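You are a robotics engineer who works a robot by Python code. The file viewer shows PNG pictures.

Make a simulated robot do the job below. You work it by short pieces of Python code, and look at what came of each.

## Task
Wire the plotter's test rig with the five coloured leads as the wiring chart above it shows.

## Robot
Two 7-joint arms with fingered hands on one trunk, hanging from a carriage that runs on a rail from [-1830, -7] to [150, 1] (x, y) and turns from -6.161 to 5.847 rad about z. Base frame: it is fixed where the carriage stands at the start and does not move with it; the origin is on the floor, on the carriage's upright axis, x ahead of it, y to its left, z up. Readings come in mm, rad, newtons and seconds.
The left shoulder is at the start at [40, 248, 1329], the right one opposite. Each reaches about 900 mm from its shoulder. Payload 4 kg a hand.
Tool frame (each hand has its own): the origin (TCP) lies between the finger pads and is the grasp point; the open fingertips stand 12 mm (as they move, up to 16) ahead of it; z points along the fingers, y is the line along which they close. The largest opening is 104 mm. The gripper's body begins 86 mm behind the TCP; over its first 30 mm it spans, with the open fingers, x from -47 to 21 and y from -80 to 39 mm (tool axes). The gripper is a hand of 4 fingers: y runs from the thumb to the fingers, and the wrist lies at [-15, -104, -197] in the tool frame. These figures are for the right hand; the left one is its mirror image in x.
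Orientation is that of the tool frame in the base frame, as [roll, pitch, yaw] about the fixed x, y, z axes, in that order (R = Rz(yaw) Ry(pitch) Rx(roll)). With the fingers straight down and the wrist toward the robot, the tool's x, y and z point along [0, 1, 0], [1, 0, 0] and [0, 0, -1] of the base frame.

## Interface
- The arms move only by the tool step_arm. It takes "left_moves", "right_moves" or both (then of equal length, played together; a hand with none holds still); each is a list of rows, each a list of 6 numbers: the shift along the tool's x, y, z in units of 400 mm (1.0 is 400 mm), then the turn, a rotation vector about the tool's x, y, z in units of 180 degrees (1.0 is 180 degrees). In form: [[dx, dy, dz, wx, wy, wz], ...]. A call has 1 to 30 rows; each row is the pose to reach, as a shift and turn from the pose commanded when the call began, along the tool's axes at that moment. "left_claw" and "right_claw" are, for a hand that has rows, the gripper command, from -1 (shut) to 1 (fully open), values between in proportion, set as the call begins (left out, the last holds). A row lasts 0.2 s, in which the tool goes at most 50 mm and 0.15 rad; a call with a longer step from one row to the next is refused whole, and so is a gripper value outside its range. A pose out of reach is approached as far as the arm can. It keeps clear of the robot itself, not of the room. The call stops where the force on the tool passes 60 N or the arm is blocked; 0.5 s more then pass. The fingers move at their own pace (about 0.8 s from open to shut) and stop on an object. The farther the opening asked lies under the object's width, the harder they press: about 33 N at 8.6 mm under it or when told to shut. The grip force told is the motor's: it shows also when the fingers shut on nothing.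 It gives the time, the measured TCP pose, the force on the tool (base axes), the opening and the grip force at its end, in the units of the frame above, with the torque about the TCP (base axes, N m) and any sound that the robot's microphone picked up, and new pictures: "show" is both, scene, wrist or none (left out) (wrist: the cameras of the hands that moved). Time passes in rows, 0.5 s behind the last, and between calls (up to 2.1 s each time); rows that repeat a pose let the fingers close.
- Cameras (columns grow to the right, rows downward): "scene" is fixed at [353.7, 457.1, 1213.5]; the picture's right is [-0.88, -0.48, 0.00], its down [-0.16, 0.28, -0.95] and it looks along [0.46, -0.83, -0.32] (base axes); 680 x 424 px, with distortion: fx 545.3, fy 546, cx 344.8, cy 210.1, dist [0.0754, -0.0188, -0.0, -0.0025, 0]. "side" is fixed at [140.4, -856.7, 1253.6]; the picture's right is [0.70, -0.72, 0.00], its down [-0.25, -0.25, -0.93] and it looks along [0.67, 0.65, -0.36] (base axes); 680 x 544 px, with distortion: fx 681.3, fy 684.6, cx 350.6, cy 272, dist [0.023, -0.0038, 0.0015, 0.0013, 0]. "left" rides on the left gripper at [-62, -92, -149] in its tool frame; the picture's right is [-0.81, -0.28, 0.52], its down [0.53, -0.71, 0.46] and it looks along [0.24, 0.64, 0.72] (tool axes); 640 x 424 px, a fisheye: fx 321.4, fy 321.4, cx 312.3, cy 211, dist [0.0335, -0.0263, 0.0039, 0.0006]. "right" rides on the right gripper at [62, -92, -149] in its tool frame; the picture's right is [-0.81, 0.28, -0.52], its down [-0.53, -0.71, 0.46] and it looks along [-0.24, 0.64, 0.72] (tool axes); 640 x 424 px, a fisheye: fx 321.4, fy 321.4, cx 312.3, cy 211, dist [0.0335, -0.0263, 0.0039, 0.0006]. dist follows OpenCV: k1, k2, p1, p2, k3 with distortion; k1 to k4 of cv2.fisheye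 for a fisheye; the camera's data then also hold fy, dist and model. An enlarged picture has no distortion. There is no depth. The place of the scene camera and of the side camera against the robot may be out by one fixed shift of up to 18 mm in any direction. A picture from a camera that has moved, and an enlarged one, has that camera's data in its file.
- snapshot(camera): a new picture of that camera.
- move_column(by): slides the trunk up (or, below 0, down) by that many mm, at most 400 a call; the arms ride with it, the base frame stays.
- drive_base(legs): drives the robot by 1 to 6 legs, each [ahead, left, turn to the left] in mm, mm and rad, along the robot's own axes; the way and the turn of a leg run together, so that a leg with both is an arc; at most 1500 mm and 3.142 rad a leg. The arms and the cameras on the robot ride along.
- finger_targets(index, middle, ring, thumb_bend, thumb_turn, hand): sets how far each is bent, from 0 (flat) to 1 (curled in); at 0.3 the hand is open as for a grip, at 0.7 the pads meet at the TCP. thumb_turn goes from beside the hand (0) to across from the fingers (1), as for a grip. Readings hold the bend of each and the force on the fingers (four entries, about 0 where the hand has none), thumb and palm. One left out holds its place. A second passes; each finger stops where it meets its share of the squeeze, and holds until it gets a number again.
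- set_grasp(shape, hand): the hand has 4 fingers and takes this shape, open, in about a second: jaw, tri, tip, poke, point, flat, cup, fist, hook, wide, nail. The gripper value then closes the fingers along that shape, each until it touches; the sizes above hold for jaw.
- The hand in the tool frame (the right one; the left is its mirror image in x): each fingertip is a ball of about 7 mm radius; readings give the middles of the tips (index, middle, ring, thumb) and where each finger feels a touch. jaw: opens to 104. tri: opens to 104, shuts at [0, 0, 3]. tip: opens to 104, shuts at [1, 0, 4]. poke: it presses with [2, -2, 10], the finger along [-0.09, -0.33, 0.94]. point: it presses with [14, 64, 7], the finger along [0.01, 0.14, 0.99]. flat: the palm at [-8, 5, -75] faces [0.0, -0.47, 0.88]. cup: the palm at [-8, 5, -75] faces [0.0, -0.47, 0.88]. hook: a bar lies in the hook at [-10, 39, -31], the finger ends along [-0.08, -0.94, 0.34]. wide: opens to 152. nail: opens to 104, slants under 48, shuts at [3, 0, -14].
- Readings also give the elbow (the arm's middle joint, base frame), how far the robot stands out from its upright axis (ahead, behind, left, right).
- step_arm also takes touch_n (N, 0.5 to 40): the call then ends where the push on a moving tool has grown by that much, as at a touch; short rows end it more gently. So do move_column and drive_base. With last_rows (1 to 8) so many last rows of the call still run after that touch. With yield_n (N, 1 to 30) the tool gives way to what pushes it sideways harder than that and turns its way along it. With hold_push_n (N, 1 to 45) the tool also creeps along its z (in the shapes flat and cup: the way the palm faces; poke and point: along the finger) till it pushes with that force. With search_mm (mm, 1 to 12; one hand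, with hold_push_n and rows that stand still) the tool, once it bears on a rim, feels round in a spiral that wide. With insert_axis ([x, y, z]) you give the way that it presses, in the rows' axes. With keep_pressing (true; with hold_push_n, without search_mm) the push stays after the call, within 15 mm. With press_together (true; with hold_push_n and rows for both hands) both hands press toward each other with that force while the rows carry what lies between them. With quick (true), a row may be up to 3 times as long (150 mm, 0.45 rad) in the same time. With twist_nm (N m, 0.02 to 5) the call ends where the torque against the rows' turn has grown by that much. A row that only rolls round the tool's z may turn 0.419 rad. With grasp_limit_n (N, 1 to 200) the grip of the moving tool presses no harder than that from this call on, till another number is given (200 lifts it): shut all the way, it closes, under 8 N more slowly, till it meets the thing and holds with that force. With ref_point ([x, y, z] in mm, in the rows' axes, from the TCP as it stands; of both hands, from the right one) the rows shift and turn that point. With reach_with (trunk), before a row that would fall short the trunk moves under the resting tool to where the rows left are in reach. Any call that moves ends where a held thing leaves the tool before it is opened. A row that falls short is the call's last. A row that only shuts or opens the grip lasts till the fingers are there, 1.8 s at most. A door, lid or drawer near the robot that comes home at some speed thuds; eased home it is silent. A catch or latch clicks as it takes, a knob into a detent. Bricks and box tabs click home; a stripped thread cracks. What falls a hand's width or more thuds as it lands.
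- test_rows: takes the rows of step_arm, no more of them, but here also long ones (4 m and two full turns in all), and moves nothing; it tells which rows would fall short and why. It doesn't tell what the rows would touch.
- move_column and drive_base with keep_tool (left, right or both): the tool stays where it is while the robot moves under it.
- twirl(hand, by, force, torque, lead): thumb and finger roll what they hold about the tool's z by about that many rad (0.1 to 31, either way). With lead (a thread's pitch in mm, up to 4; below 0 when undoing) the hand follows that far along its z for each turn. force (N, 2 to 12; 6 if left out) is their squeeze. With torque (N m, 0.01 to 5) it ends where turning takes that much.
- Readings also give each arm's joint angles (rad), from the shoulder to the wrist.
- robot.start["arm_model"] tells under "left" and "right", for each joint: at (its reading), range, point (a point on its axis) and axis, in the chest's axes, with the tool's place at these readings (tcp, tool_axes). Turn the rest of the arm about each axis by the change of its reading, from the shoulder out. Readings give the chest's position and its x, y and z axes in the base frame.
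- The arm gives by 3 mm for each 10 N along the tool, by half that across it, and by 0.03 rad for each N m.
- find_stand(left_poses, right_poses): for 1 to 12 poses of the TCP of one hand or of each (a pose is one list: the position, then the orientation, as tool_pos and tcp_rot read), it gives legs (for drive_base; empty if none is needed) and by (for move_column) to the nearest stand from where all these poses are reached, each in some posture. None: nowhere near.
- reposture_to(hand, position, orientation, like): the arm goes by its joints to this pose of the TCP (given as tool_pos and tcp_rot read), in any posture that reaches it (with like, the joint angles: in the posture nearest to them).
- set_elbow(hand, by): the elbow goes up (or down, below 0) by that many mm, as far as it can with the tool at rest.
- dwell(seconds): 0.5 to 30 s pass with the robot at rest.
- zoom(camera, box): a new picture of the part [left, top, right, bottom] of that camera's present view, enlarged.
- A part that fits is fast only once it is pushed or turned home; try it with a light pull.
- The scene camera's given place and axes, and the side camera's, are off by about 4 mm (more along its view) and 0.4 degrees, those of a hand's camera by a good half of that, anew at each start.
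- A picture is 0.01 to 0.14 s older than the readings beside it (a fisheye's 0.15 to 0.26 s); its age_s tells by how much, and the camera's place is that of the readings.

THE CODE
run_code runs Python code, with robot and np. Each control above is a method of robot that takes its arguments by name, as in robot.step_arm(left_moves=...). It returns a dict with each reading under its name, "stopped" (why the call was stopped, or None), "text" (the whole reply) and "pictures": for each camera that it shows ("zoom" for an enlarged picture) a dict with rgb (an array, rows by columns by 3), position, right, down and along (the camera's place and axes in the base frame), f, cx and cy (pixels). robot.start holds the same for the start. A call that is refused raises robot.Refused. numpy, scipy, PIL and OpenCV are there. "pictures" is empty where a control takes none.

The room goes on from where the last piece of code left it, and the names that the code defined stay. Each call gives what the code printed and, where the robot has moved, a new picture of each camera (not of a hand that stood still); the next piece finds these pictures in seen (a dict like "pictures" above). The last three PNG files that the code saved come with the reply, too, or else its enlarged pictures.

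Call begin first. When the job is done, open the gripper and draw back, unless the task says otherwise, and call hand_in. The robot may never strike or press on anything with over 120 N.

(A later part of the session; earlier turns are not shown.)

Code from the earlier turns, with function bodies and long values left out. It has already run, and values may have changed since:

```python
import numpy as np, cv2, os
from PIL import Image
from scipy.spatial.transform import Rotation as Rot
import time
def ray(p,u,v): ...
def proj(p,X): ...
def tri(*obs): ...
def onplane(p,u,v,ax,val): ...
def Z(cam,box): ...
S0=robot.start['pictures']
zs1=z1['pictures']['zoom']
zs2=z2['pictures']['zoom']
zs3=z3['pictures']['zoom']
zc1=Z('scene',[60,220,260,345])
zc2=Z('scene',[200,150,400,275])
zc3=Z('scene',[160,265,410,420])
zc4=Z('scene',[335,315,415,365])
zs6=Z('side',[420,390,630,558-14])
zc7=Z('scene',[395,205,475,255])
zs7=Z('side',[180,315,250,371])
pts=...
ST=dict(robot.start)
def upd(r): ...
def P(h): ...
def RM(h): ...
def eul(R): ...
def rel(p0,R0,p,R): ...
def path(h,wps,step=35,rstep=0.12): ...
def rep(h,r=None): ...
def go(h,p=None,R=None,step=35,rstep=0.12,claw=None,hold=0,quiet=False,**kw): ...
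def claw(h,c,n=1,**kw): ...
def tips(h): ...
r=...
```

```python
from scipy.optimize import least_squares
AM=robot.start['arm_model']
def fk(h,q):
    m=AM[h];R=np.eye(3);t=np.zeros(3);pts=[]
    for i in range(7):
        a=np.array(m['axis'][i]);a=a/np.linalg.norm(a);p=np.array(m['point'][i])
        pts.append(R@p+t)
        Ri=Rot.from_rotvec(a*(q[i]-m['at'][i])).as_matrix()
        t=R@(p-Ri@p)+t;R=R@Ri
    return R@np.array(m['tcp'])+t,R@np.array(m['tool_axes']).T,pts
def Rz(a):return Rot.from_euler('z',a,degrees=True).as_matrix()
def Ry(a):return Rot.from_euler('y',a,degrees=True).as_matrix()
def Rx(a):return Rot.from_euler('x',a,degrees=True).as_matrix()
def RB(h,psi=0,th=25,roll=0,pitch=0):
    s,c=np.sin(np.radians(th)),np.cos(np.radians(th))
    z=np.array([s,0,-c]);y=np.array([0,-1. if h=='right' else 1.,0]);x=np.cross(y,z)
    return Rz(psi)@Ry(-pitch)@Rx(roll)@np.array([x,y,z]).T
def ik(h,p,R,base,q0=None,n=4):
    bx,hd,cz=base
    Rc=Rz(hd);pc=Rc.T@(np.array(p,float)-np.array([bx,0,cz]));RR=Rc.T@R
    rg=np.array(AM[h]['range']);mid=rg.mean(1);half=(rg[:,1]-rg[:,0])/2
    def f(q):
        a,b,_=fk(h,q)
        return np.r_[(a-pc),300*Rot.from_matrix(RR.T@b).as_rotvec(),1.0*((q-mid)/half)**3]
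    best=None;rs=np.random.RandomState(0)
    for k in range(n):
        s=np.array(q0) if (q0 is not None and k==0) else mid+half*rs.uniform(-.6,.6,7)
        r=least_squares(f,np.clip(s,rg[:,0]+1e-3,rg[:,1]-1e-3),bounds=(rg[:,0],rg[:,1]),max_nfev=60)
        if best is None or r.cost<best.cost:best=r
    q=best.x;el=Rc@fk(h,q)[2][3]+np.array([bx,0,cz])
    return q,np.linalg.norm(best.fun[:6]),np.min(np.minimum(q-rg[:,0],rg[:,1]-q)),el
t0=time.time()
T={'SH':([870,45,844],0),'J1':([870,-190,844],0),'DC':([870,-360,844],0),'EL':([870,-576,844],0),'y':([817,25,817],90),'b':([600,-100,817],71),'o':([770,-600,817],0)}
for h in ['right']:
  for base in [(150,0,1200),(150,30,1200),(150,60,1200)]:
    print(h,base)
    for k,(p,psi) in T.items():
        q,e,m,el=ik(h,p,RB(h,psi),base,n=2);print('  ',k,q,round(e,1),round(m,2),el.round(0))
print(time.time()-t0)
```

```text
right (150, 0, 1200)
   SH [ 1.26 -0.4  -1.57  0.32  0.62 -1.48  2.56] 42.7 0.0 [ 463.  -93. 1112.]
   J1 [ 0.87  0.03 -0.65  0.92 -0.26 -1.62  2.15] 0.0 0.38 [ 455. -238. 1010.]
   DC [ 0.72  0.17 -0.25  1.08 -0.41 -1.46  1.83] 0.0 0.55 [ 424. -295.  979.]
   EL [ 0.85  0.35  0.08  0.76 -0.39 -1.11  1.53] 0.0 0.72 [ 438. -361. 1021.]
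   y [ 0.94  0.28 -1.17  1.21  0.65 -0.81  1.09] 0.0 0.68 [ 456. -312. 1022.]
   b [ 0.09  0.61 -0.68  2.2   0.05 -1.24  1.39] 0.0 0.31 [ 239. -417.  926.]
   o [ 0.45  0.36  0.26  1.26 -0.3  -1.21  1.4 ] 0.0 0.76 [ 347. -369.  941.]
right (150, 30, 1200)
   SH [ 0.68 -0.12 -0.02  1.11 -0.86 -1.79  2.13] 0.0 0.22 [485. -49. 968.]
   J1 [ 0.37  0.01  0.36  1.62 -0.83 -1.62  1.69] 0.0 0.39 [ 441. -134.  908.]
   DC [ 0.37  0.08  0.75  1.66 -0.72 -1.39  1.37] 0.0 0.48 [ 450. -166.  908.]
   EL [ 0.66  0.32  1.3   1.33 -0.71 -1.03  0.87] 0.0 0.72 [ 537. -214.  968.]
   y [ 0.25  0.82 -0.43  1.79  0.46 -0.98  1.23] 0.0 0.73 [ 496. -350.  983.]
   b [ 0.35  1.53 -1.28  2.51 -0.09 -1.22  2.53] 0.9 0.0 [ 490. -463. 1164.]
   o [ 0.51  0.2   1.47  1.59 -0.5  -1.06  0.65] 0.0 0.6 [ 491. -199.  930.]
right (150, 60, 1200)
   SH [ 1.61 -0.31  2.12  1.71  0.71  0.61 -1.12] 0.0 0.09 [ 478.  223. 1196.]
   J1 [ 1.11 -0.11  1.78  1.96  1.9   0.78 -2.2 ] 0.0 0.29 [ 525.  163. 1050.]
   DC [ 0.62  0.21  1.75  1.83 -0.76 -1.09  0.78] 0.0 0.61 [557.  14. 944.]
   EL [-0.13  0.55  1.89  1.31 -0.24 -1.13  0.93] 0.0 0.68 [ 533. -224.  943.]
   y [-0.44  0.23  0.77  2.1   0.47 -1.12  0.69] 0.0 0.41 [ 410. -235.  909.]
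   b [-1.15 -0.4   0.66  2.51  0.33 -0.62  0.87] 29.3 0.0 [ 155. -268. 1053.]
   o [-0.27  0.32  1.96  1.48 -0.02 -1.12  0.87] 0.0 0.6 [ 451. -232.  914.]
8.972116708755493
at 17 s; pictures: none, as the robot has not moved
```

```python
def projN(p,X):
    X=np.array(X,float)-p['position']
    c=np.stack([X@p['right'],X@p['down'],X@p['along']],-1)
    m=p.get('model',None); f=p['f'];fy=p.get('fy',f)
    if m=='fisheye':
        r=np.hypot(c[...,0],c[...,1])+1e-9; t=np.arctan2(r,c[...,2]);k=p['dist']
        td=t*(1+k[0]*t**2+k[1]*t**4+k[2]*t**6+k[3]*t**8)
        return p['cx']+f*td*c[...,0]/r,p['cy']+fy*td*c[...,1]/r
    x,y=c[...,0]/c[...,2],c[...,1]/c[...,2]
    if m=='radial':
        k1,k2,p1,p2,k3=p['dist'];r2=x*x+y*y;g=1+k1*r2+k2*r2*r2+k3*r2**3
        x,y=x*g+2*p1*x*y+p2*(r2+2*x*x),y*g+p1*(r2+2*y*y)+2*p2*x*y
    return p['cx']+f*x,p['cy']+fy*y
def topview(p,z=815,xr=(480,940),yr=(-720,140),s=1.3,grid=50):
    xs=np.arange(xr[1],xr[0],-1/s);ys=np.arange(yr[1],yr[0],-1/s)
    Y,X=np.meshgrid(ys,xs);u,v=projN(p,np.stack([X,Y,np.full_like(X,z)],-1))
    im=cv2.remap(np.ascontiguousarray(p['rgb']),u.astype('f4'),v.astype('f4'),cv2.INTER_CUBIC)
    ov=im.copy()
    for x in range(int(np.ceil(xr[0]/grid)*grid),int(xr[1]),grid):
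        r=int(round((xr[1]-x)*s));cv2.line(ov,(0,r),(im.shape[1],r),(255,255,255),1);cv2.putText(im,str(x),(2,r-2),0,.4,(0,0,0),1);cv2.putText(ov,str(x),(2,r-2),0,.4,(0,0,0),1)
    for y in range(int(np.ceil(yr[0]/grid)*grid),int(yr[1]),grid):
        c=int(round((yr[1]-y)*s));cv2.line(ov,(c,0),(c,im.shape[0]),(255,255,255),1);cv2.putText(im,str(y),(c+2,12),0,.4,(0,0,0),1);cv2.putText(ov,str(y),(c+2,12),0,.4,(0,0,0),1)
    return cv2.addWeighted(im,.75,ov,.25,0)
def save(im,n): Image.fromarray(im).save(n+'.png')
save(topview(S0['side']),'top_side')
r=robot.test_rows(left_moves=path('left',[([260,200,900],None)]));print(r['text'])
for base in [(150,30,1280)]:
    for k,(p,psi) in T.items():
        q,e,m,el=ik('right',p,RB('right',psi),base,n=2);print('  ',k,q,round(e,1),round(m,2),el.round(0))
```

```text
left hand would fall short: row 10, 11, 12 (row 10: joint 4 at its end (1 is at the shoulder); short by 29.0 mm and 0.0 rad; the last pose is in reach with the trunk moved by 50.0 mm; with reach_with the robot looks for a place from which the rows are in reach)
left fingertips at the last pose, as now bent (base frame): [[318.0, 194.0, 897.0], [319.0, 211.0, 896.0], [320.0, 228.0, 900.0], [201.0, 200.0, 898.0]]
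   SH [ 0.67 -0.07 -0.1   0.9  -0.74 -1.67  2.32] 0.0 0.34 [ 492.  -61. 1046.]
   J1 [ 0.3   0.07  0.3   1.46 -0.75 -1.51  1.88] 0.0 0.47 [ 430. -160.  980.]
   DC [ 0.26  0.12  0.69  1.5  -0.66 -1.27  1.56] 0.0 0.52 [ 428. -192.  977.]
   EL [ 0.44  0.37  1.19  1.15 -0.59 -0.94  1.11] 0.0 0.77 [ 498. -251. 1020.]
   y [ 0.2   0.7  -0.44  1.61  0.36 -0.82  1.18] 0.0 0.9 [ 475. -329. 1034.]
   b [-0.75  0.41  0.01  2.3  -0.22 -0.91  1.47] 0.0 0.22 [ 217. -399. 1042.]
   o [ 0.62  0.19  1.66  1.41 -0.56 -0.79  0.55] 0.0 0.59 [ 510. -185. 1024.]
at 17 s; pictures: scene, side, top_side.png
```

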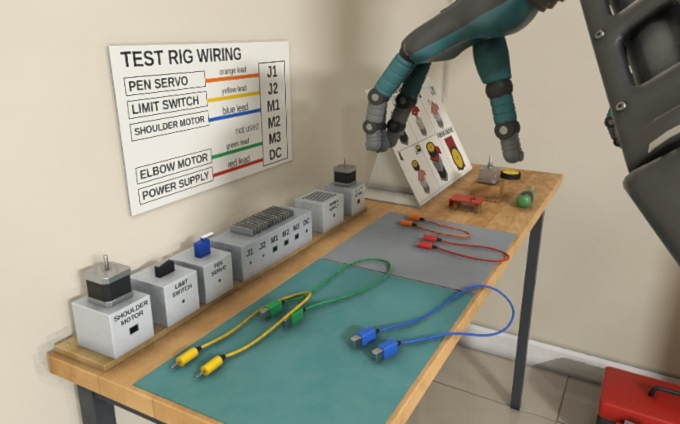

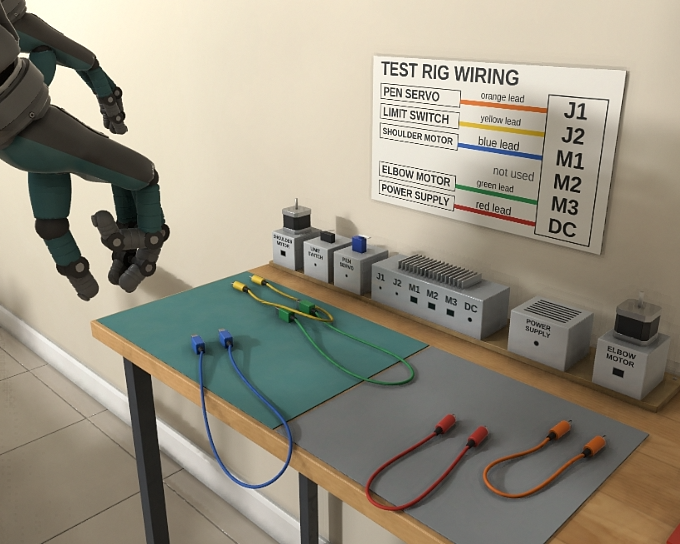

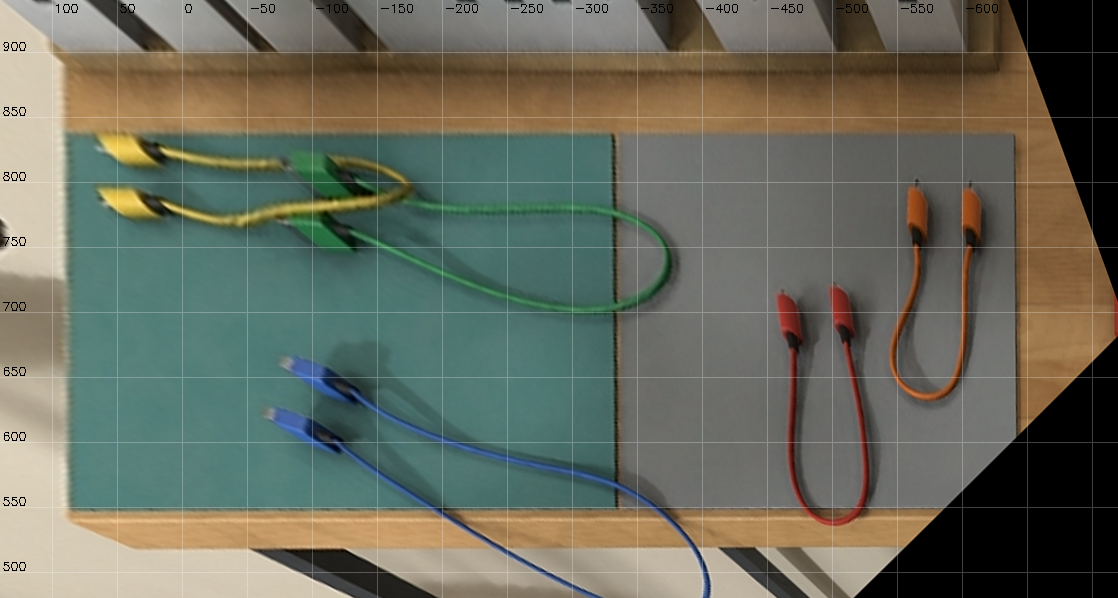

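```python
r=robot.test_rows(left_moves=path('left',[([340,200,1050],None),([280,220,860],None)]));print(r['text'])
go('left',[400,150,1080]);go('left',[280,220,860])
print(ST['left_joint angles'],ST['left_elbow'])
r=upd(robot.drive_base(legs=[[145,0,0],[0,0,0.52]]));print(r['text'])
```

```text
left hand would fall short: row 6, 7, 8, 9, 10, 11, 12, 13, 14 (row 6: joint 4 at its end (1 is at the shoulder); short by 8.0 mm and 0.0 rad; another posture of the arm reaches the last pose; with reach_with the robot looks for a place from which the rows are in reach)
left fingertips at the last pose, as now bent (base frame): [[338.0, 214.0, 857.0], [339.0, 231.0, 856.0], [340.0, 248.0, 860.0], [221.0, 220.0, 858.0]]
left pos [ 401.2  148.7 1082. ] rot [3.14, 0.0, 1.569] F [0.3, -0.6, -0.2] w 103.7 gf 0.1 stop: None
left pos [ 392.2  154.9 1062.3] rot [3.14, -0.002, 1.569] F [-0.5, 0.1, -0.1] w 103.7 gf 0.1 stop: None
[0.262, 0.644, -0.572, 2.513, 0.276, -1.81, 0.866] [137.0, 428.2, 1076.9]
time_s: 22.1
left_tool_pos: [407.1, 329.7, 1061.1]
left_tcp_rot: [-3.141, 0.0, 2.091]
left_force: [-0.8, 0.5, -0.8]
left_wrist_torque: [0.0, -0.03, -0.01]
left_grip_width: 103.7
left_grip_force: 0.0
left_shape: jaw
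left_bend: [0.3, 0.3, 0.3, 0.3, 0.97]
left_finger forces: [0.0, 0.0, 0.0, 0.1, 0.0, 0.0]
left_fingertips: [[-5.8, 57.7, 3.0], [11.0, 58.0, 3.6], [27.8, 59.6, -0.4], [0.0, -59.0, 2.0]]
left_joint angles: [0.262, 0.644, -0.572, 2.513, 0.278, -1.81, 0.866]
left_elbow: [46.2, 439.3, 1078.1]
right_tool_pos: [642.2, -140.2, 1050.8]
right_tcp_rot: [3.141, 0.002, 2.091]
right_force: [0.5, -0.8, 0.3]
right_wrist_torque: [-0.03, 0.01, 0.01]
right_grip_width: 12.7
right_grip_force: 0.1
right_shape: tri
right_bend: [0.65, 0.65, 0.95, 0.66, 1.0]
right_finger forces: [0.1, 0.1, 0.0, 0.0, 0.0, 0.0]
right_fingertips: [[9.3, 13.2, 3.8], [-8.6, 13.7, 4.7], [-24.6, -7.0, -54.5], [0.6, -15.6, 2.7]]
right_joint angles: [0.119, 2.124, -0.663, 2.508, 0.578, -0.518, 1.499]
right_elbow: [447.5, -442.2, 1482.5]
trunk travel left (down, up): [-451.0, 312.0]
robot x, y, heading: [146.1, 0.8, 0.518]
stands out: [468.0, 94.0, 509.0, 616.0]
chest position: [145.0, 0.1, 1329.1]
chest axes: [[0.868, 0.4966, 0.0], [-0.4966, 0.868, -0.0001], [-0.0001, 0.0001, 1.0]]
at 22 s; pictures: scene, right, left, side
```

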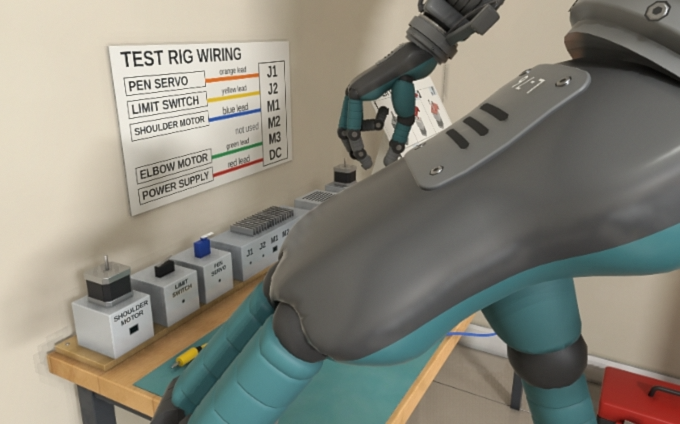

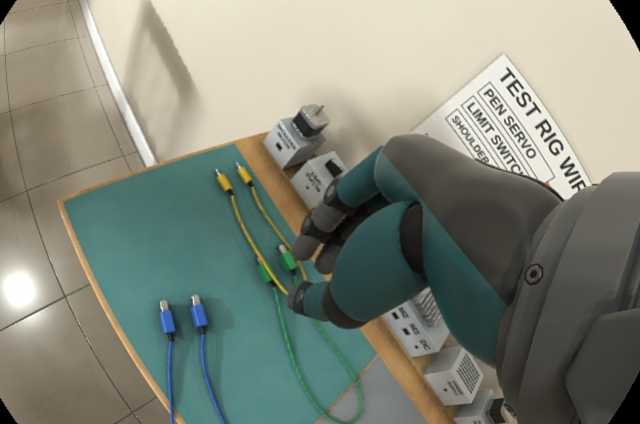

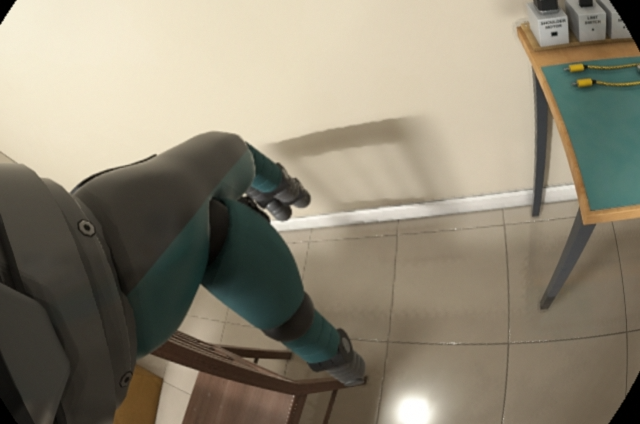

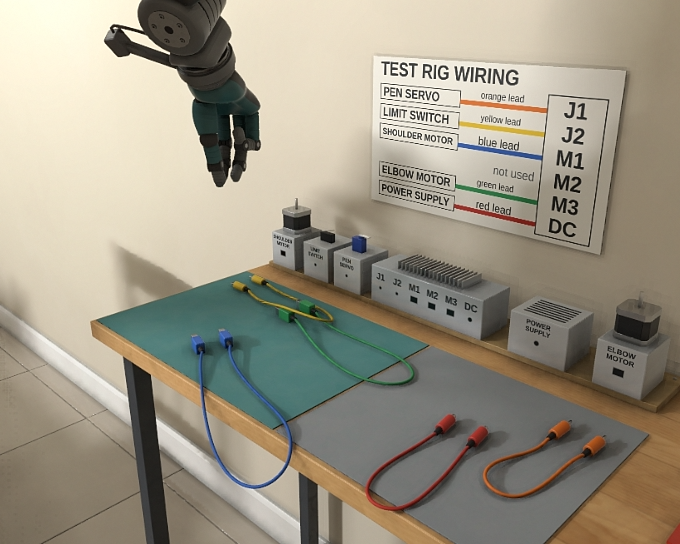

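```python
L=seen['left']
for uv in [(365,381),(290,355),(160,345),(300,395),(200,380),(330,415)]:
    print(uv,[onplane(L,*uv,2,z).round(0) for z in (900,450,0)])
for tgt in [[400,220,800],[380,200,760]]:
    r=robot.test_rows(left_moves=path('left',[([450,260,1000],None),(tgt,None)]));print(r['text'])
```

```text
(365, 381) [array([344., 355., 900.]), array([325., 539., 450.]), array([305., 722.,   0.])]
(290, 355) [array([359., 450., 900.]), array([362., 771., 450.]), array([ 364., 1093.,    0.])]
(160, 345) [array([325., 715., 900.]), array([ 276., 1422.,  450.]), array([ 228., 2128.,    0.])]
(300, 395) [array([317., 427., 900.]), array([257., 716., 450.]), array([ 198., 1004.,    0.])]
(200, 380) [array([296., 594., 900.]), array([ 207., 1123.,  450.]), array([ 117., 1653.,    0.])]
(330, 415) [array([303., 387., 900.]), array([223., 618., 450.]), array([143., 848.,  -0.])]
every row is in reach
left fingertips at the last pose, as now bent (base frame): [[454.0, 243.0, 798.0], [446.0, 258.0, 797.0], [439.0, 274.0, 801.0], [349.0, 190.0, 799.0]]
every row is in reach
left fingertips at the last pose, as now bent (base frame): [[434.0, 223.0, 758.0], [426.0, 238.0, 757.0], [419.0, 254.0, 761.0], [329.0, 170.0, 759.0]]
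at 22 s; pictures: scene, side
```

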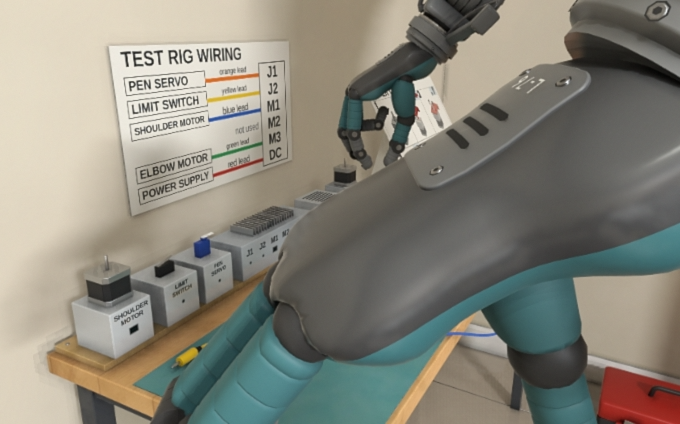

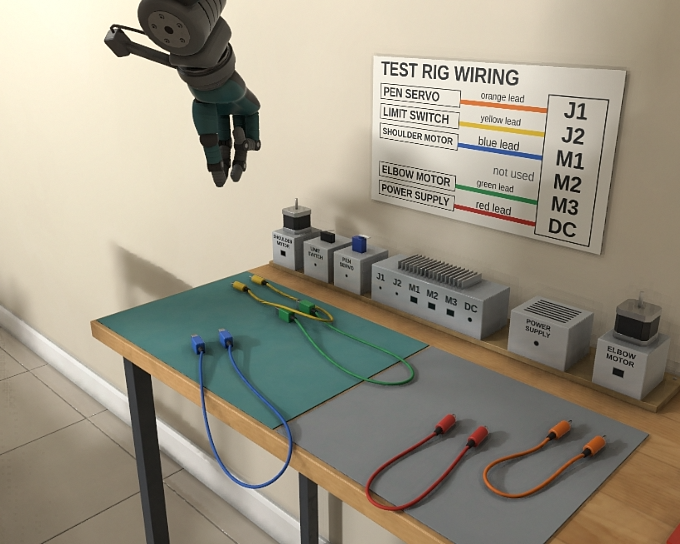

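```python
go('left',[450,260,1000]);go('left',[390,230,830])
print(ST['left_elbow'])
upd(robot.set_grasp(shape='tip',hand='right'));claw('right',-0.4,3)
BASE=(145,29.8,1329)
q,e,m,el=ik('right',[720,-400,1000],RB('right',0),BASE,q0=[0.26,0.12,0.69,1.5,-0.66,-1.27,1.56],n=1);print(q,e,m,el)
r=robot.test_rows(right_moves=path('right',[([720,-400,1000],RB('right',0))]));print(r['text'])
```

```text
left pos [ 450.2  260.5 1001.3] rot [-3.141, -0.001, 2.091] F [0.3, 0.2, -0.3] w 103.7 gf 0.0 stop: None
left pos [390.4 228.2 830.8] rot [-3.141, 0.0, 2.091] F [-0.1, 0.2, -0.1] w 103.7 gf 0.1 stop: None
[-2.3, 382.5, 1047.3]
[-0.08  0.06  0.78  2.17 -0.44 -1.59  1.35] 0.0030505834473739464 0.34019049871021423 [ 318.49 -232.74 1005.61]
right hand would fall short: row 2, 3, 4, 5, 6 (row 2: joint 4 at its end (1 is at the shoulder); short by 15.0 mm and 0.122 rad; another posture of the arm reaches the last pose; with reach_with the robot looks for a place from which the rows are in reach)
right fingertips at the last pose, as now bent (base frame): [[721.0, -423.0, 997.0], [691.0, -397.0, 1039.0], [673.0, -394.0, 1040.0], [720.0, -377.0, 998.0]]
at 28 s; pictures: scene, right, left, side
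```

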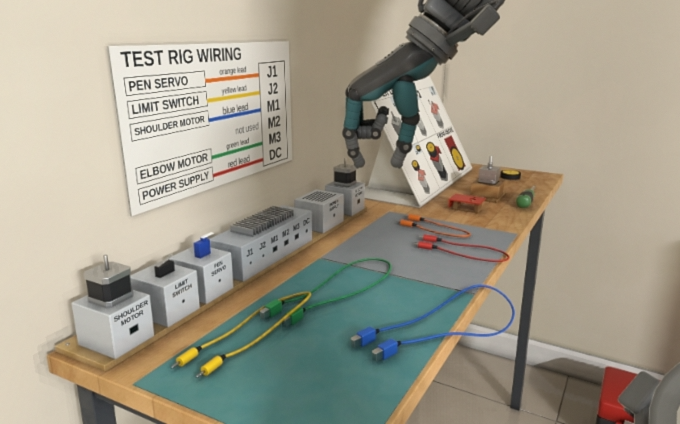

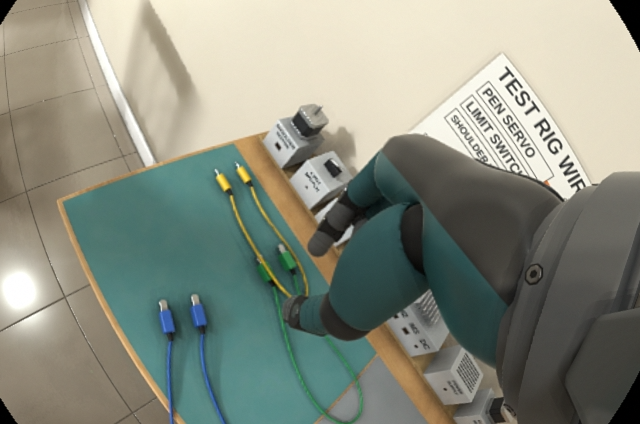

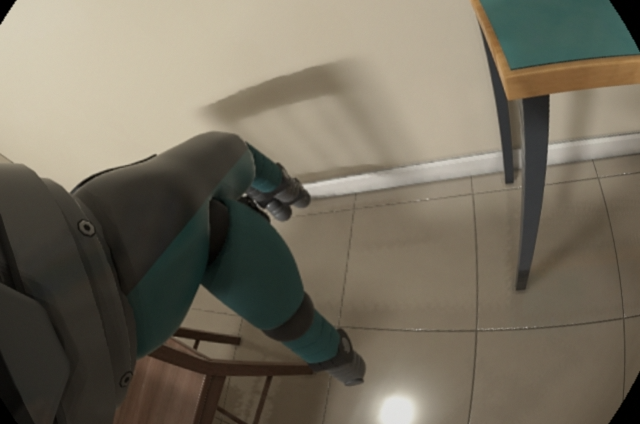

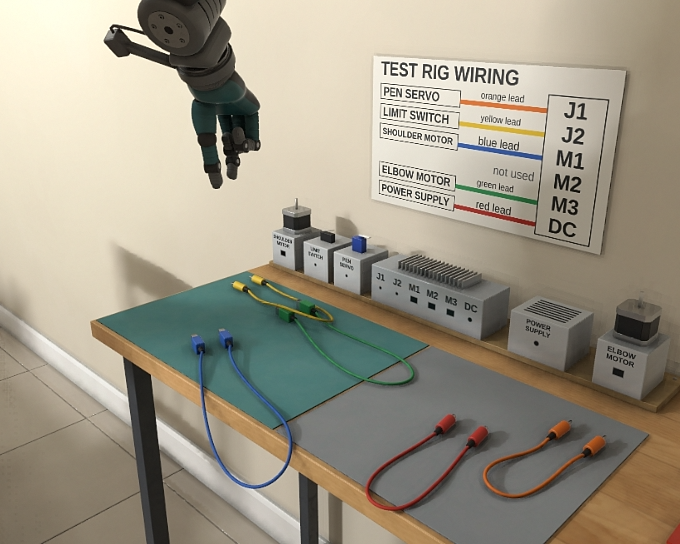

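```python
tp=[690,-350,1000]
q,e,m,el=ik('right',tp,RB('right',0),BASE,q0=q,n=1);print(q,e,m,el)
q0=np.array(ST['right_joint angles']);mx=0
for t in np.linspace(0,1,11):
    a,b,_=fk('right',q0+(q-q0)*t);w=Rz(29.8)@a+[145,0,1329];mx=max(mx,w[0]);print(w.round(0),end=' ')
if mx<850:
    r=upd(robot.reposture_to(hand='right',position=tp,orientation=eul(RB('right',0)),like=[float(a) for a in q]));print(r['text'])
```

```text
[-0.19  0.01  0.64  2.3  -0.5  -1.67  1.46] 0.004684058127591649 0.21341020068650973 [ 282.28 -231.65 1005.79]
[ 643. -139. 1050.] [ 664.  -77. 1064.] [ 687.  -27. 1093.] [ 715.    2. 1133.] [ 748.    4. 1174.] [ 781.  -24. 1205.] [ 808.  -78. 1215.] [ 821. -150. 1197.] [ 809. -228. 1150.] [ 767. -299. 1080.] [ 690. -350. 1000.] time_s: 32.9
left_tool_pos: [390.3, 227.9, 830.9]
left_tcp_rot: [-3.141, 0.0, 2.091]
left_force: [0.9, 0.2, 0.4]
left_wrist_torque: [-0.04, -0.03, -0.04]
left_grip_width: 103.7
left_grip_force: 0.0
left_shape: jaw
left_bend: [0.3, 0.3, 0.3, 0.3, 0.97]
left_finger forces: [0.0, 0.1, 0.1, 0.0, 0.0, 0.0]
left_fingertips: [[-5.8, 57.7, 3.0], [11.0, 58.0, 3.6], [27.8, 59.6, -0.4], [0.0, -59.0, 2.0]]
left_joint angles: [0.019, 0.581, -1.04, 2.112, -0.293, -1.335, 1.183]
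left_elbow: [-2.3, 382.5, 1047.3]
right_tool_pos: [689.7, -350.2, 1000.2]
right_tcp_rot: [3.138, -0.433, 0.003]
right_force: [0.2, 0.4, -0.5]
right_wrist_torque: [-0.01, -0.02, 0.0]
right_grip_width: 29.8
right_grip_force: 0.0
right_shape: tip
right_bend: [0.57, 0.93, 0.95, 0.58, 1.0]
right_finger forces: [0.0, 0.0, 0.1, 0.0, 0.0, 0.0]
right_fingertips: [[0.3, 22.8, 3.9], [-8.8, -2.9, -46.4], [-24.6, -7.0, -54.5], [-0.2, -24.1, 2.4]]
right_joint angles: [-0.314, 0.194, 0.569, 2.295, -0.356, -1.751, 1.655]
right_elbow: [274.4, -299.2, 1023.0]
trunk travel left (down, up): [-451.0, 312.0]
robot x, y, heading: [146.1, 0.8, 0.518]
stands out: [403.0, 111.0, 480.0, 615.0]
chest position: [143.7, -0.1, 1331.7]
chest axes: [[0.8678, 0.4969, 0.0], [-0.4969, 0.8678, -0.0001], [-0.0001, 0.0001, 1.0]]
at 33 s; pictures: scene, right, side
```

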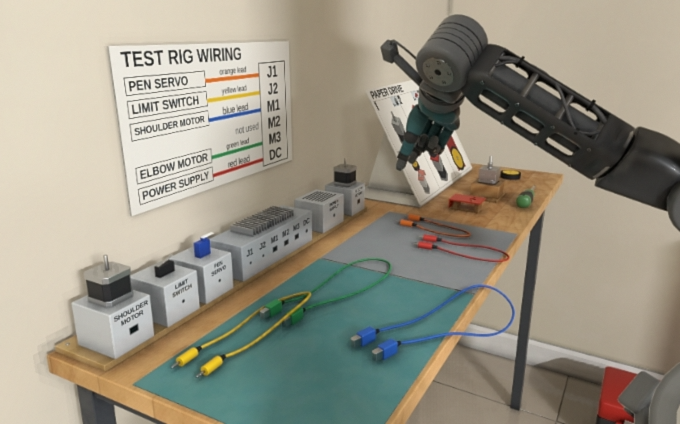

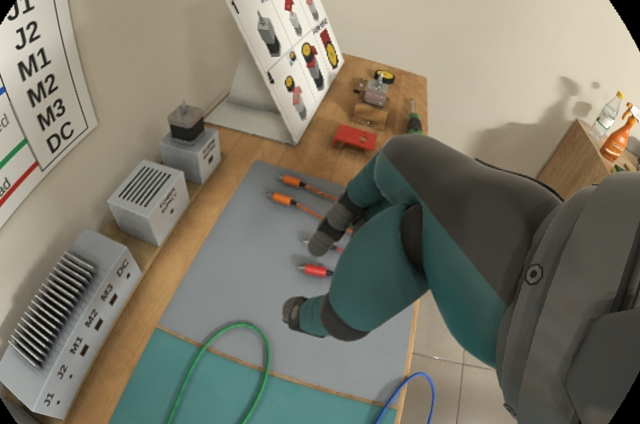

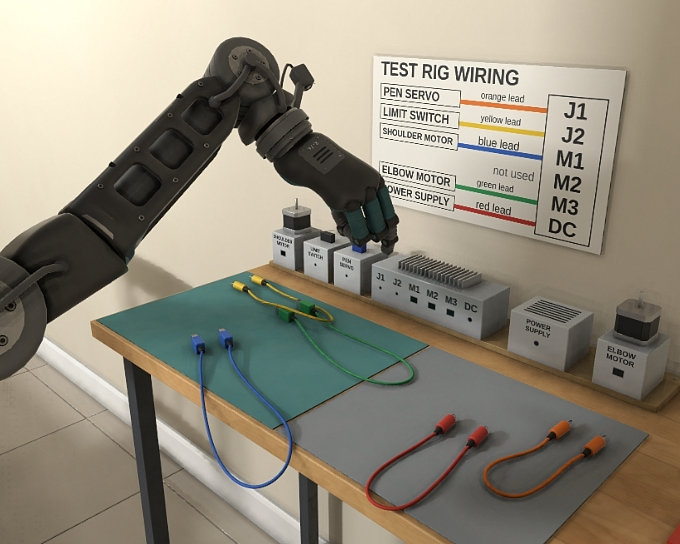

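```python
def snap(cam): 
    r=robot.snapshot(camera=cam);return r['pictures'][cam]
def faceview(p,x=889,yr=(-620,90),zr=(805,890),s=1.6):
    ys=np.arange(yr[1],yr[0],-1/s);zs=np.arange(zr[1],zr[0],-1/s)
    Y,Zz=np.meshgrid(ys,zs);u,v=projN(p,np.stack([np.full_like(Y,x),Y,Zz],-1))
    return cv2.remap(np.ascontiguousarray(p['rgb']),u.astype('f4'),v.astype('f4'),cv2.INTER_CUBIC)
R1=seen['right']
for k,uv in {'J1':(59,391),'J2':(72,369),'M1':(86,351),'M2':(100,324),'M3':(113,300),'DC':(128,275),'PW':(175,209),'EL':(210,165)}.items():
    X,e=tri((R1,*uv),*pts.get(k,[])) if False else (onplane(R1,*uv,0,889),0);print(k,X)
go('right',[730,-400,900],RB('right',0,35))
p=snap('right');save(faceview(p),'face')
zz=Z('right',[60,120,260,380]);print({a:(b if a!='rgb' else b.shape) for a,b in zz.items()}); print({a:(b if a!='rgb' else b.shape) for a,b in p.items()})
save(zz['rgb'],'zz')
```

```text
J1 [ 889.   -202.43  849.47]
J2 [ 889.   -231.2   846.12]
M1 [ 889.   -256.83  838.39]
M2 [ 889.   -291.33  840.3 ]
M3 [ 889.   -322.45  842.44]
DC [ 889.   -356.75  843.54]
PW [ 889.   -466.02  839.73]
EL [ 889.   -563.14  835.2 ]
right pos [ 730.2 -399.2  899.5] rot [-3.134, -0.619, -0.004] F [-0.6, 0.5, 0.0] w 29.8 gf 0.1 stop: None
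{'position': array([ 694.6, -308.6, 1058.2]), 'right': array([-0.96, -0.27, -0.05]), 'down': array([-0.17,  0.72, -0.67]), 'along': array([ 0.22, -0.64, -0.74]), 'f': 572.3, 'cx': 688.2, 'cy': 209.8, 'age_s': 0.187, 'rgb': (640, 640, 3)}
{'position': array([ 694.6, -308.6, 1058.2]), 'right': array([-0.96, -0.27, -0.05]), 'down': array([-0.17,  0.72, -0.67]), 'along': array([ 0.22, -0.64, -0.74]), 'f': 321.4, 'cx': 312.3, 'cy': 211.0, 'fy': 321.4, 'dist': array([ 0.03, -0.03,  0.  ,  0.  ]), 'model': 'fisheye', 'age_s': 0.187, 'rgb': (424, 640, 3)}
at 34 s; pictures: scene, right, side, face.png, zz.png
```

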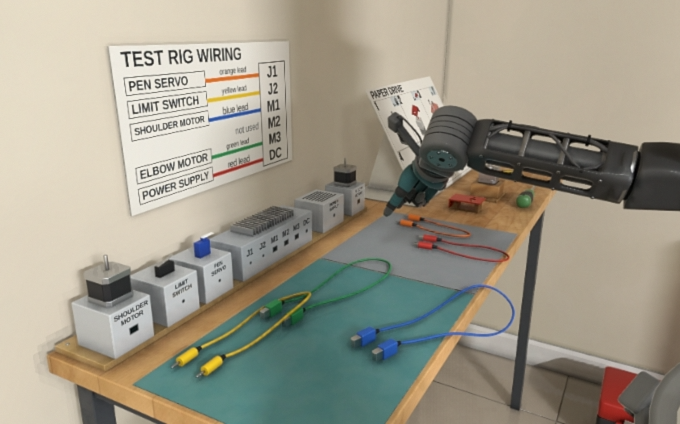

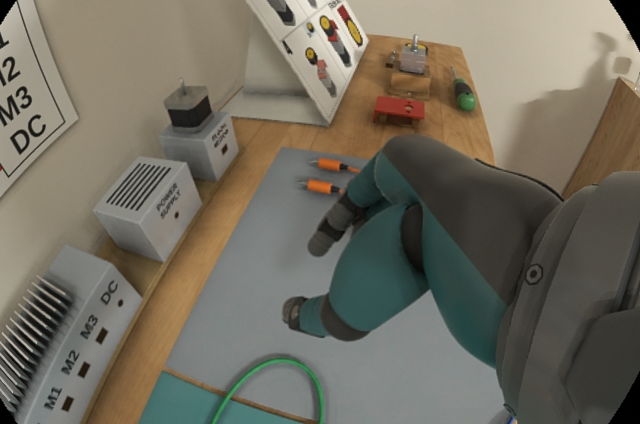

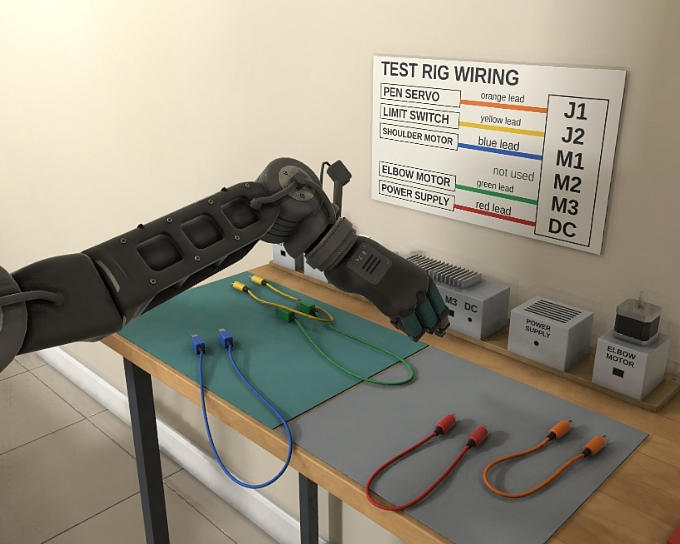

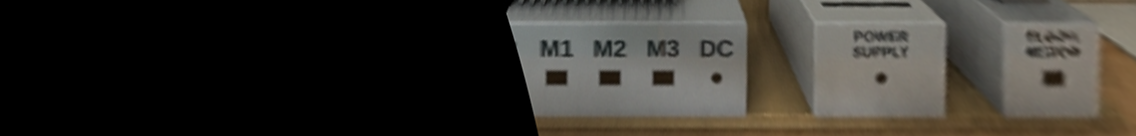

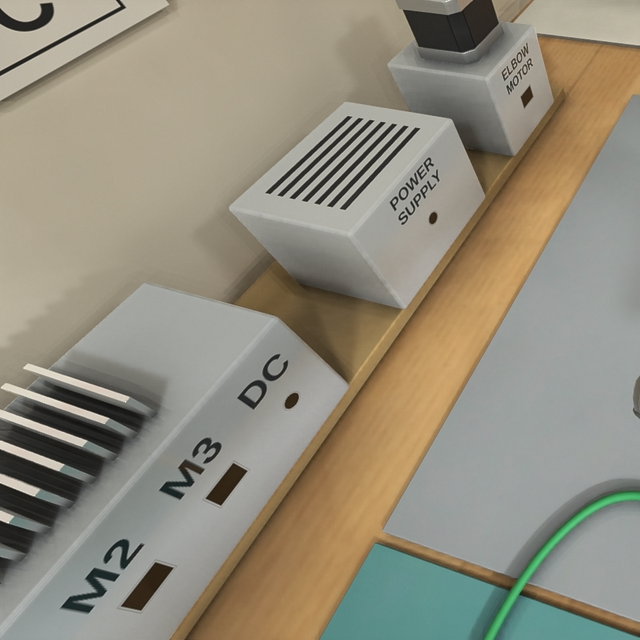

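```python
SK={'SH':[888,45,844],'LS':[888.6,-40,843],'PS':[889,-115,843],'J1':[889,-190,842],'J2':[889,-224,842],'M1':[889,-258,842],'M2':[889,-292,842],'M3':[889,-325,842],'DC':[889,-359,842],'PW':[889,-463,842],'EL':[889,-572,842]}
SK={k:np.array(v,float) for k,v in SK.items()}
AREA={k:(13*9 if k in('SH','M1','M2','M3','EL') else (33 if k in('DC','PW') else 16)) for k in SK}
def detect(p,k,win=13):
    c=SK[k];s=5
    u0,v0=projN(p,c);H,W=p['rgb'].shape[:2]
    if not(12<u0<W-12 and 12<v0<H-12) or (c-p['position'])@p['along']<0:return None
    ys=c[1]+np.arange(win,-win,-1/s);zs=c[2]+np.arange(win-2,-win,-1/s)
    Y,Zz=np.meshgrid(ys,zs);u,v=projN(p,np.stack([np.full_like(Y,c[0]),Y,Zz],-1))
    g=cv2.remap(p['rgb'].astype('f4').mean(2),u.astype('f4'),v.astype('f4'),cv2.INTER_LINEAR)
    bg=np.percentile(g,70)
    if bg<80:return None
    n,lab,st,ce=cv2.connectedComponentsWithStats((g<bg*0.68).astype('u1'))
    best=None
    for i in range(1,n):
        x,y,w,h,a=st[i];a/=s*s
        if x==0 or y==0 or x+w>=g.shape[1] or y+h>=g.shape[0]:continue
        if not .45*AREA[k]<a<1.7*AREA[k]:continue
        m=cv2.dilate((lab==i).astype('u1'),np.ones((9,9)))>0
        wt=np.clip(bg*.9-g,0,None)*m
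        X=np.array([c[0],(Y*wt).sum()/wt.sum(),(Zz*wt).sum()/wt.sum()])
        if best is None or np.linalg.norm(X-c)<np.linalg.norm(best-c):best=X
    if best is None:return None
    return np.array(projN(p,best),float)
CAL=[]
def calview():
    p=snap('right');d={k:detect(p,k) for k in SK};d={k:v for k,v in d.items() if v is not None}
    CAL.append((p,P('right'),RM('right'),d));print(list(d))
calview()
for pos,psi,th in [([800,-520,900],10,35),([800,-480,900],45,30),([780,-400,900],70,10),([790,-330,900],20,50),([760,-280,910],55,35),([800,-230,910],0,30),([800,-150,910],30,45),([780,-100,910],75,15),([800,-50,920],10,30),([790,0,920],45,30)]:
    r=go('right',pos,RB('right',psi,th),hold=2)
    if r['stopped']:break
    calview()
print(ST['right_joint angles'],ST['right_elbow'])
```

```text
['M1', 'M2', 'M3', 'DC', 'PW', 'EL']
right pos [ 801.5 -520.2  900.8] rot [3.137, -0.61, 0.172] F [0.4, -0.2, 1.1] w 29.8 gf 0.0 stop: None
['PW', 'EL']
right pos [ 798.7 -479.4  899.8] rot [3.141, -0.519, 0.789] F [-0.1, 0.9, -0.4] w 29.8 gf 0.0 stop: None
['M1', 'M2', 'M3', 'DC', 'PW']
right pos [ 779.  -401.1  901.1] rot [-3.136, -0.173, 1.223] F [-0.8, 0.0, -0.3] w 29.8 gf 0.1 stop: None
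['J1', 'J2', 'M1', 'M2', 'M3', 'DC']
right pos [ 790.2 -330.2  900. ] rot [-3.132, -0.877, 0.34] F [1.1, 0.4, 0.4] w 29.8 gf 0.1 stop: None
['J1', 'J2', 'M1', 'M2', 'M3', 'DC', 'PW', 'EL']
right pos [ 759.9 -279.3  909.8] rot [-3.14, -0.608, 0.958] F [0.5, -0.4, 0.1] w 29.8 gf 0.2 stop: None
['LS', 'PS', 'J1', 'J2', 'M1', 'M2', 'M3', 'DC', 'EL']
right pos [ 800.1 -229.6  909.3] rot [3.139, -0.528, 0.005] F [-0.3, -0.6, 1.0] w 29.8 gf 0.0 stop: None
['J1', 'J2', 'M1', 'M2', 'M3', 'DC']
right pos [ 800.9 -152.   910. ] rot [-3.138, -0.786, 0.517] F [-0.3, -0.8, 0.1] w 29.8 gf 0.0 stop: None
['SH', 'LS', 'PS', 'J1', 'J2', 'PW']
right pos [780.8 -98.5 911.4] rot [3.14, -0.257, 1.307] F [0.0, -0.9, 0.3] w 29.8 gf 0.1 stop: None
['SH', 'LS', 'PS']
right pos [799.  -49.8 918.3] rot [-3.139, -0.53, 0.177] F [-0.1, -0.9, -0.7] w 29.8 gf 0.0 stop: None
['SH', 'LS', 'PS', 'J1']
right pos [789.2  -0.2 920.8] rot [-3.135, -0.517, 0.785] F [-0.2, -0.5, -0.2] w 29.8 gf 0.1 stop: None
['SH', 'LS', 'M3', 'EL']
[0.096, 0.414, -0.297, 1.85, -0.272, -1.415, 1.841] [414.5, -274.2, 1033.3]
at 56 s; pictures: scene, right, side
```

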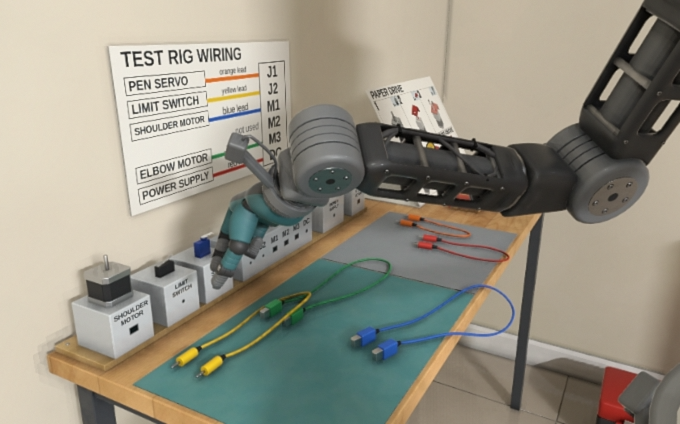

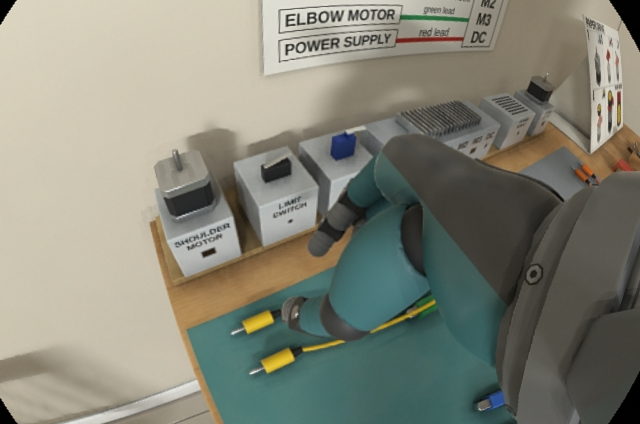

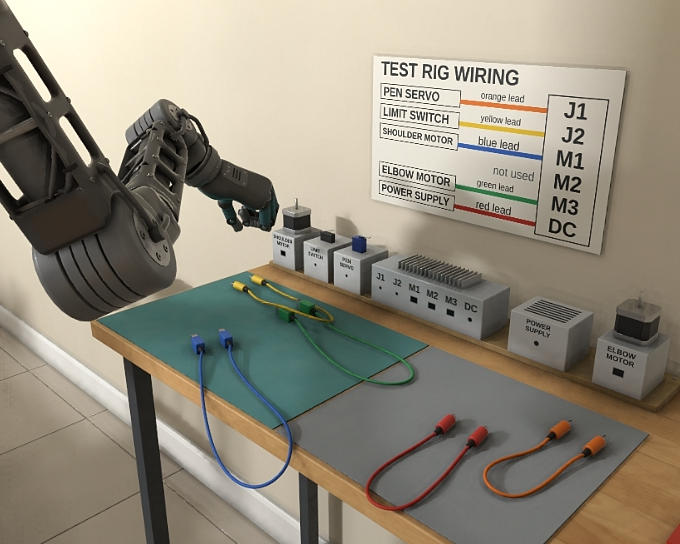

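```python
keys=list(SK)
fixobs={'SH':[(zs1,71,226),(zc1,251,365.5)],'LS':[(zs1,171,262.5),(zc1,413.5,273)],'PS':[(zs1,267.5,296.5),(zc1,534.5,204.5)],'J1':[(zs1,372.5,333),(zc2,171.5,381)],'J2':[(zs1,423,351.5),(zc2,214,356.5)],'M1':[(zs1,475.5,370),(zc2,254,334)],'M2':[(zs1,530.5,389.5),(zc2,291.5,312.5)],'M3':[(zs1,588,410),(zc2,327,292.5)],'DC':[(zs1,648.5,431),(zc2,361,273.5)],'PW':[(zs2,237,258),(zc2,454,220.5)],'EL':[(zs2,489,346),(zc2,537,172.5)]}
ties=list(pts.values())+[[(zs3,270,93),(zc3,34,276)],[(zs3,208,114),(zc3,101,303)],[(zs3,331,117),(zc3,111,225)],[(zs3,268,141),(zc3,176,248)]]
def adj(p,c):
    A=np.array([p['right'],p['down'],p['along']]).T
    q=dict(p);q['position']=p['position']+A@c[:3];B=A@Rot.from_rotvec(c[3:6]).as_matrix()
    q['right'],q['down'],q['along']=B.T;return q
def unpack(x):
    Sx={k:np.array([x[0]+x[2]*(x[3+i]+260),x[3+i],x[1]]) for i,k in enumerate(keys)}
    return Sx,x[14:20],x[20:26],x[26:32],x[32:].reshape(-1,6)
def res(x,show=False):
    Sx,he,cs,cc,pv=unpack(x);r=[]
    for (p,_,_,d),c in zip(CAL,pv):
        q=adj(adj(p,he),c);e=[]
        for k,uv in d.items():
            if np.linalg.norm(Sx[k]-p['position'])>420:continue
            e+=list((np.array(projN(q,Sx[k]))-uv)/0.25)
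        r+=e
        if show:print(np.round(np.array(e)*.25,1),c[:3],c[3:]*1000)
        r+=list(c[:3]/0.6)+list(c[3:]/0.002)
    e=[]
    for k,o in fixobs.items():
        for (p,u,v),c in zip(o,(cs,cc)):
            e+=list((np.array(projN(adj(p,c),Sx[k]))-[u,v])/0.7)
    if show:print(np.round(np.array(e)*.7,1))
    r+=e;e=[]
    for o in ties:
        X,ee=tri((adj(o[0][0],cs),*o[0][1:]),(adj(o[1][0],cc),*o[1][1:]))
        o1,d1=ray(adj(o[0][0],cs),*o[0][1:]);o2,d2=ray(adj(o[1][0],cc),*o[1][1:]);n=np.cross(d1,d2);e.append((o1-o2)@n/np.linalg.norm(n)/0.5)
    if show:print(np.round(np.array(e)*.5,1))
    r+=e
    r+=list(he[:3]/2.5)+list(he[3:]/0.005)+list(cs[:3]/10)+list(cs[3:]/0.007)+list(cc[:3]/10)+list(cc[3:]/0.007)+[x[2]/0.01]
    return np.array(r)
x0=np.r_[889,842,0,[SK[k][1] for k in keys],np.zeros(18+6*len(CAL))]
sol=least_squares(res,x0,loss='soft_l1',x_scale='jac',max_nfev=30)
res(sol.x,True)
Sx,HE,CS,CC,_=unpack(sol.x)
for k in keys:print(k,Sx[k])
print(HE[:3],HE[3:]*1000,CS[:3],CS[3:]*1000,CC[:3],CC[3:]*1000)
cov=np.linalg.inv(sol.jac.T@sol.jac);print(np.sqrt(np.diag(cov))[:17])
```

```text
Traceback (most recent call last):
  File "code18", line 36, in <module>
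    sol=least_squares(res,x0,loss='soft_l1',x_scale='jac',max_nfev=30)
ValueError: could not broadcast input array from shape (155,) into shape (265,)
at 56 s; pictures: none, as the robot has not moved
```

```python
CAL=[(p,a,b,{k:uv for k,uv in d.items() if np.linalg.norm(SK[k]-p['position'])<420}) for p,a,b,d in CAL]
def res(x,show=False):
    Sx,he,cs,cc,pv=unpack(x);r=[]
    for (p,_,_,d),c in zip(CAL,pv):
        q=adj(adj(p,he),c);e=[]
        for k,uv in d.items():
            e+=list((np.array(projN(q,Sx[k]))-uv)/0.25)
        r+=e
        if show:print(np.round(np.array(e)*.25,1),c[:3],c[3:]*1000)
        r+=list(c[:3]/0.6)+list(c[3:]/0.002)
    e=[]
    for k,o in fixobs.items():
        for (p,u,v),c in zip(o,(cs,cc)):
            e+=list((np.array(projN(adj(p,c),Sx[k]))-[u,v])/0.7)
    if show:print(np.round(np.array(e)*.7,1))
    r+=e;e=[]
    for o in ties:
        o1,d1=ray(adj(o[0][0],cs),*o[0][1:]);o2,d2=ray(adj(o[1][0],cc),*o[1][1:]);n=np.cross(d1,d2);e.append((o1-o2)@n/np.linalg.norm(n)/0.5)
    if show:print(np.round(np.array(e)*.5,1))
    r+=e
    r+=list(he[:3]/2.5)+list(he[3:]/0.005)+list(cs[:3]/10)+list(cs[3:]/0.007)+list(cc[:3]/10)+list(cc[3:]/0.007)+[x[2]/0.01]
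    return np.array(r)
sol=least_squares(res,x0,x_scale='jac',max_nfev=15)
sol=least_squares(res,sol.x,loss='soft_l1',x_scale='jac',max_nfev=20)
res(sol.x,True)
Sx,HE,CS,CC,_=unpack(sol.x)
for k in keys:print(k,Sx[k])
print(HE[:3],HE[3:]*1000,CS[:3],CS[3:]*1000,CC[:3],CC[3:]*1000)
cov=np.linalg.inv(sol.jac.T@sol.jac);print(np.sqrt(np.diag(cov))[:17])
```

```text
[ 0.1 -0.1  0.  -0.   0.1  0.   0.   0.  -0.1  0.1 -0.  -0.1] [-0.07  0.06  0.94] [ 1.21  0.1  -1.3 ]
[-0.  -0.1 -0.   0. ] [-0.36 -1.66  0.13] [ 2.23 -0.69  1.14]
[-0.   0.  -0.1  0.  -0.   0.1  0.1  0.   0.  -0. ] [ 0.3   0.74 -0.35] [-2.14 -0.07 -1.42]
[-0.1  0.  -0.  -0.  -0.1 -0.   0.  -0.   0.   0.   0.1 -0. ] [-0.09 -0.28 -0.61] [ 1.33 -1.29 -0.08]
[-0.1 -0.  -0.  -0.  -0.   0.  -0.  -0.   0.   0.   0.1  0.1  0.  -0.1
  0.  -0. ] [ 0.03  0.12 -0.44] [-0.74  0.55  1.16]
[ 0.1  0.1 -0.   0.   0.  -0.  -0.  -0.  -0.  -0.   0.  -0.  -0.   0.
 -0.1  0.1] [-0.22  0.67  0.33] [-1.96 -0.37 -1.1 ]
[-0.  -0.   0.  -0.   0.  -0.  -0.   0.1 -0.   0.1  0.   0.1] [0.04 0.26 0.29] [-1.61  0.46  0.12]
[-0.1  0.  -0.   0.  -0.   0.   0.1 -0.   0.  -0. ] [ 0.13 -0.07 -0.51] [-0.3   0.07  0.29]
[-0.   0.   0.  -0.   0.  -0.1] [ 0.47 -0.5   0.03] [1.75 1.62 0.11]
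[-0.  -0.   0.  -0.   0.  -0.  -0.   0.1] [-0.11  0.29  0.1 ] [-1.96 -0.24  0.3 ]
[ 0.   0.  -0.1 -0.1] [-0.04 -0.41  0.08] [ 1.6  -0.15 -0.06]
[ 0.1  1.2 -0.1  0.  -0.  -0.1 -0.  -0.  -0.3 -0.1 -0.1 -0.4 -0.4  0.5
  0.2 -0.1 -0.2 -0.1  0.1  0.2  0.1 -0.  -0.   0.   0.2 -0.1  0.1  0.1
  0.3 -0.2  0.1 -0.1  0.1  0.1 -0.3 -0.2 -0.  -0.5 -0.2 -0.2 -0.2  0.4
  0.2  0.3]
[-0.   0.  -0.1  0.3 -0.4  0.7 -0.3  0.3  0.3 -0.2  0.  -0.5 -0.  -0.1
 -0.2  1.   0.2 -0.1 -0.5 -0.2 -0.2 -0.   0.9  0.5 -0.3  0.8]
SH [890.09  47.33 837.16]
LS [890.49 -37.59 837.16]
PS [ 890.84 -112.61  837.16]
J1 [ 891.19 -187.57  837.16]
J2 [ 891.35 -221.55  837.16]
M1 [ 891.51 -255.48  837.16]
M2 [ 891.67 -289.44  837.16]
M3 [ 891.83 -323.43  837.16]
DC [ 891.99 -357.46  837.16]
PW [ 892.48 -462.23  837.16]
EL [ 892.99 -572.2   837.16]
[ 0.45 -0.33 -1.73] [-2.12 -1.02 -4.67] [-4.85  5.22  7.49] [-2.02  3.09 -1.49] [-1.96  4.86  0.05] [ 0.34 -2.51 -8.05]
[0.77 1.61 0.   0.89 0.82 0.78 0.75 0.74 0.74 0.74 0.75 0.76 0.85 1.09
 0.82 1.   1.43]
at 56 s; pictures: none, as the robot has not moved
```

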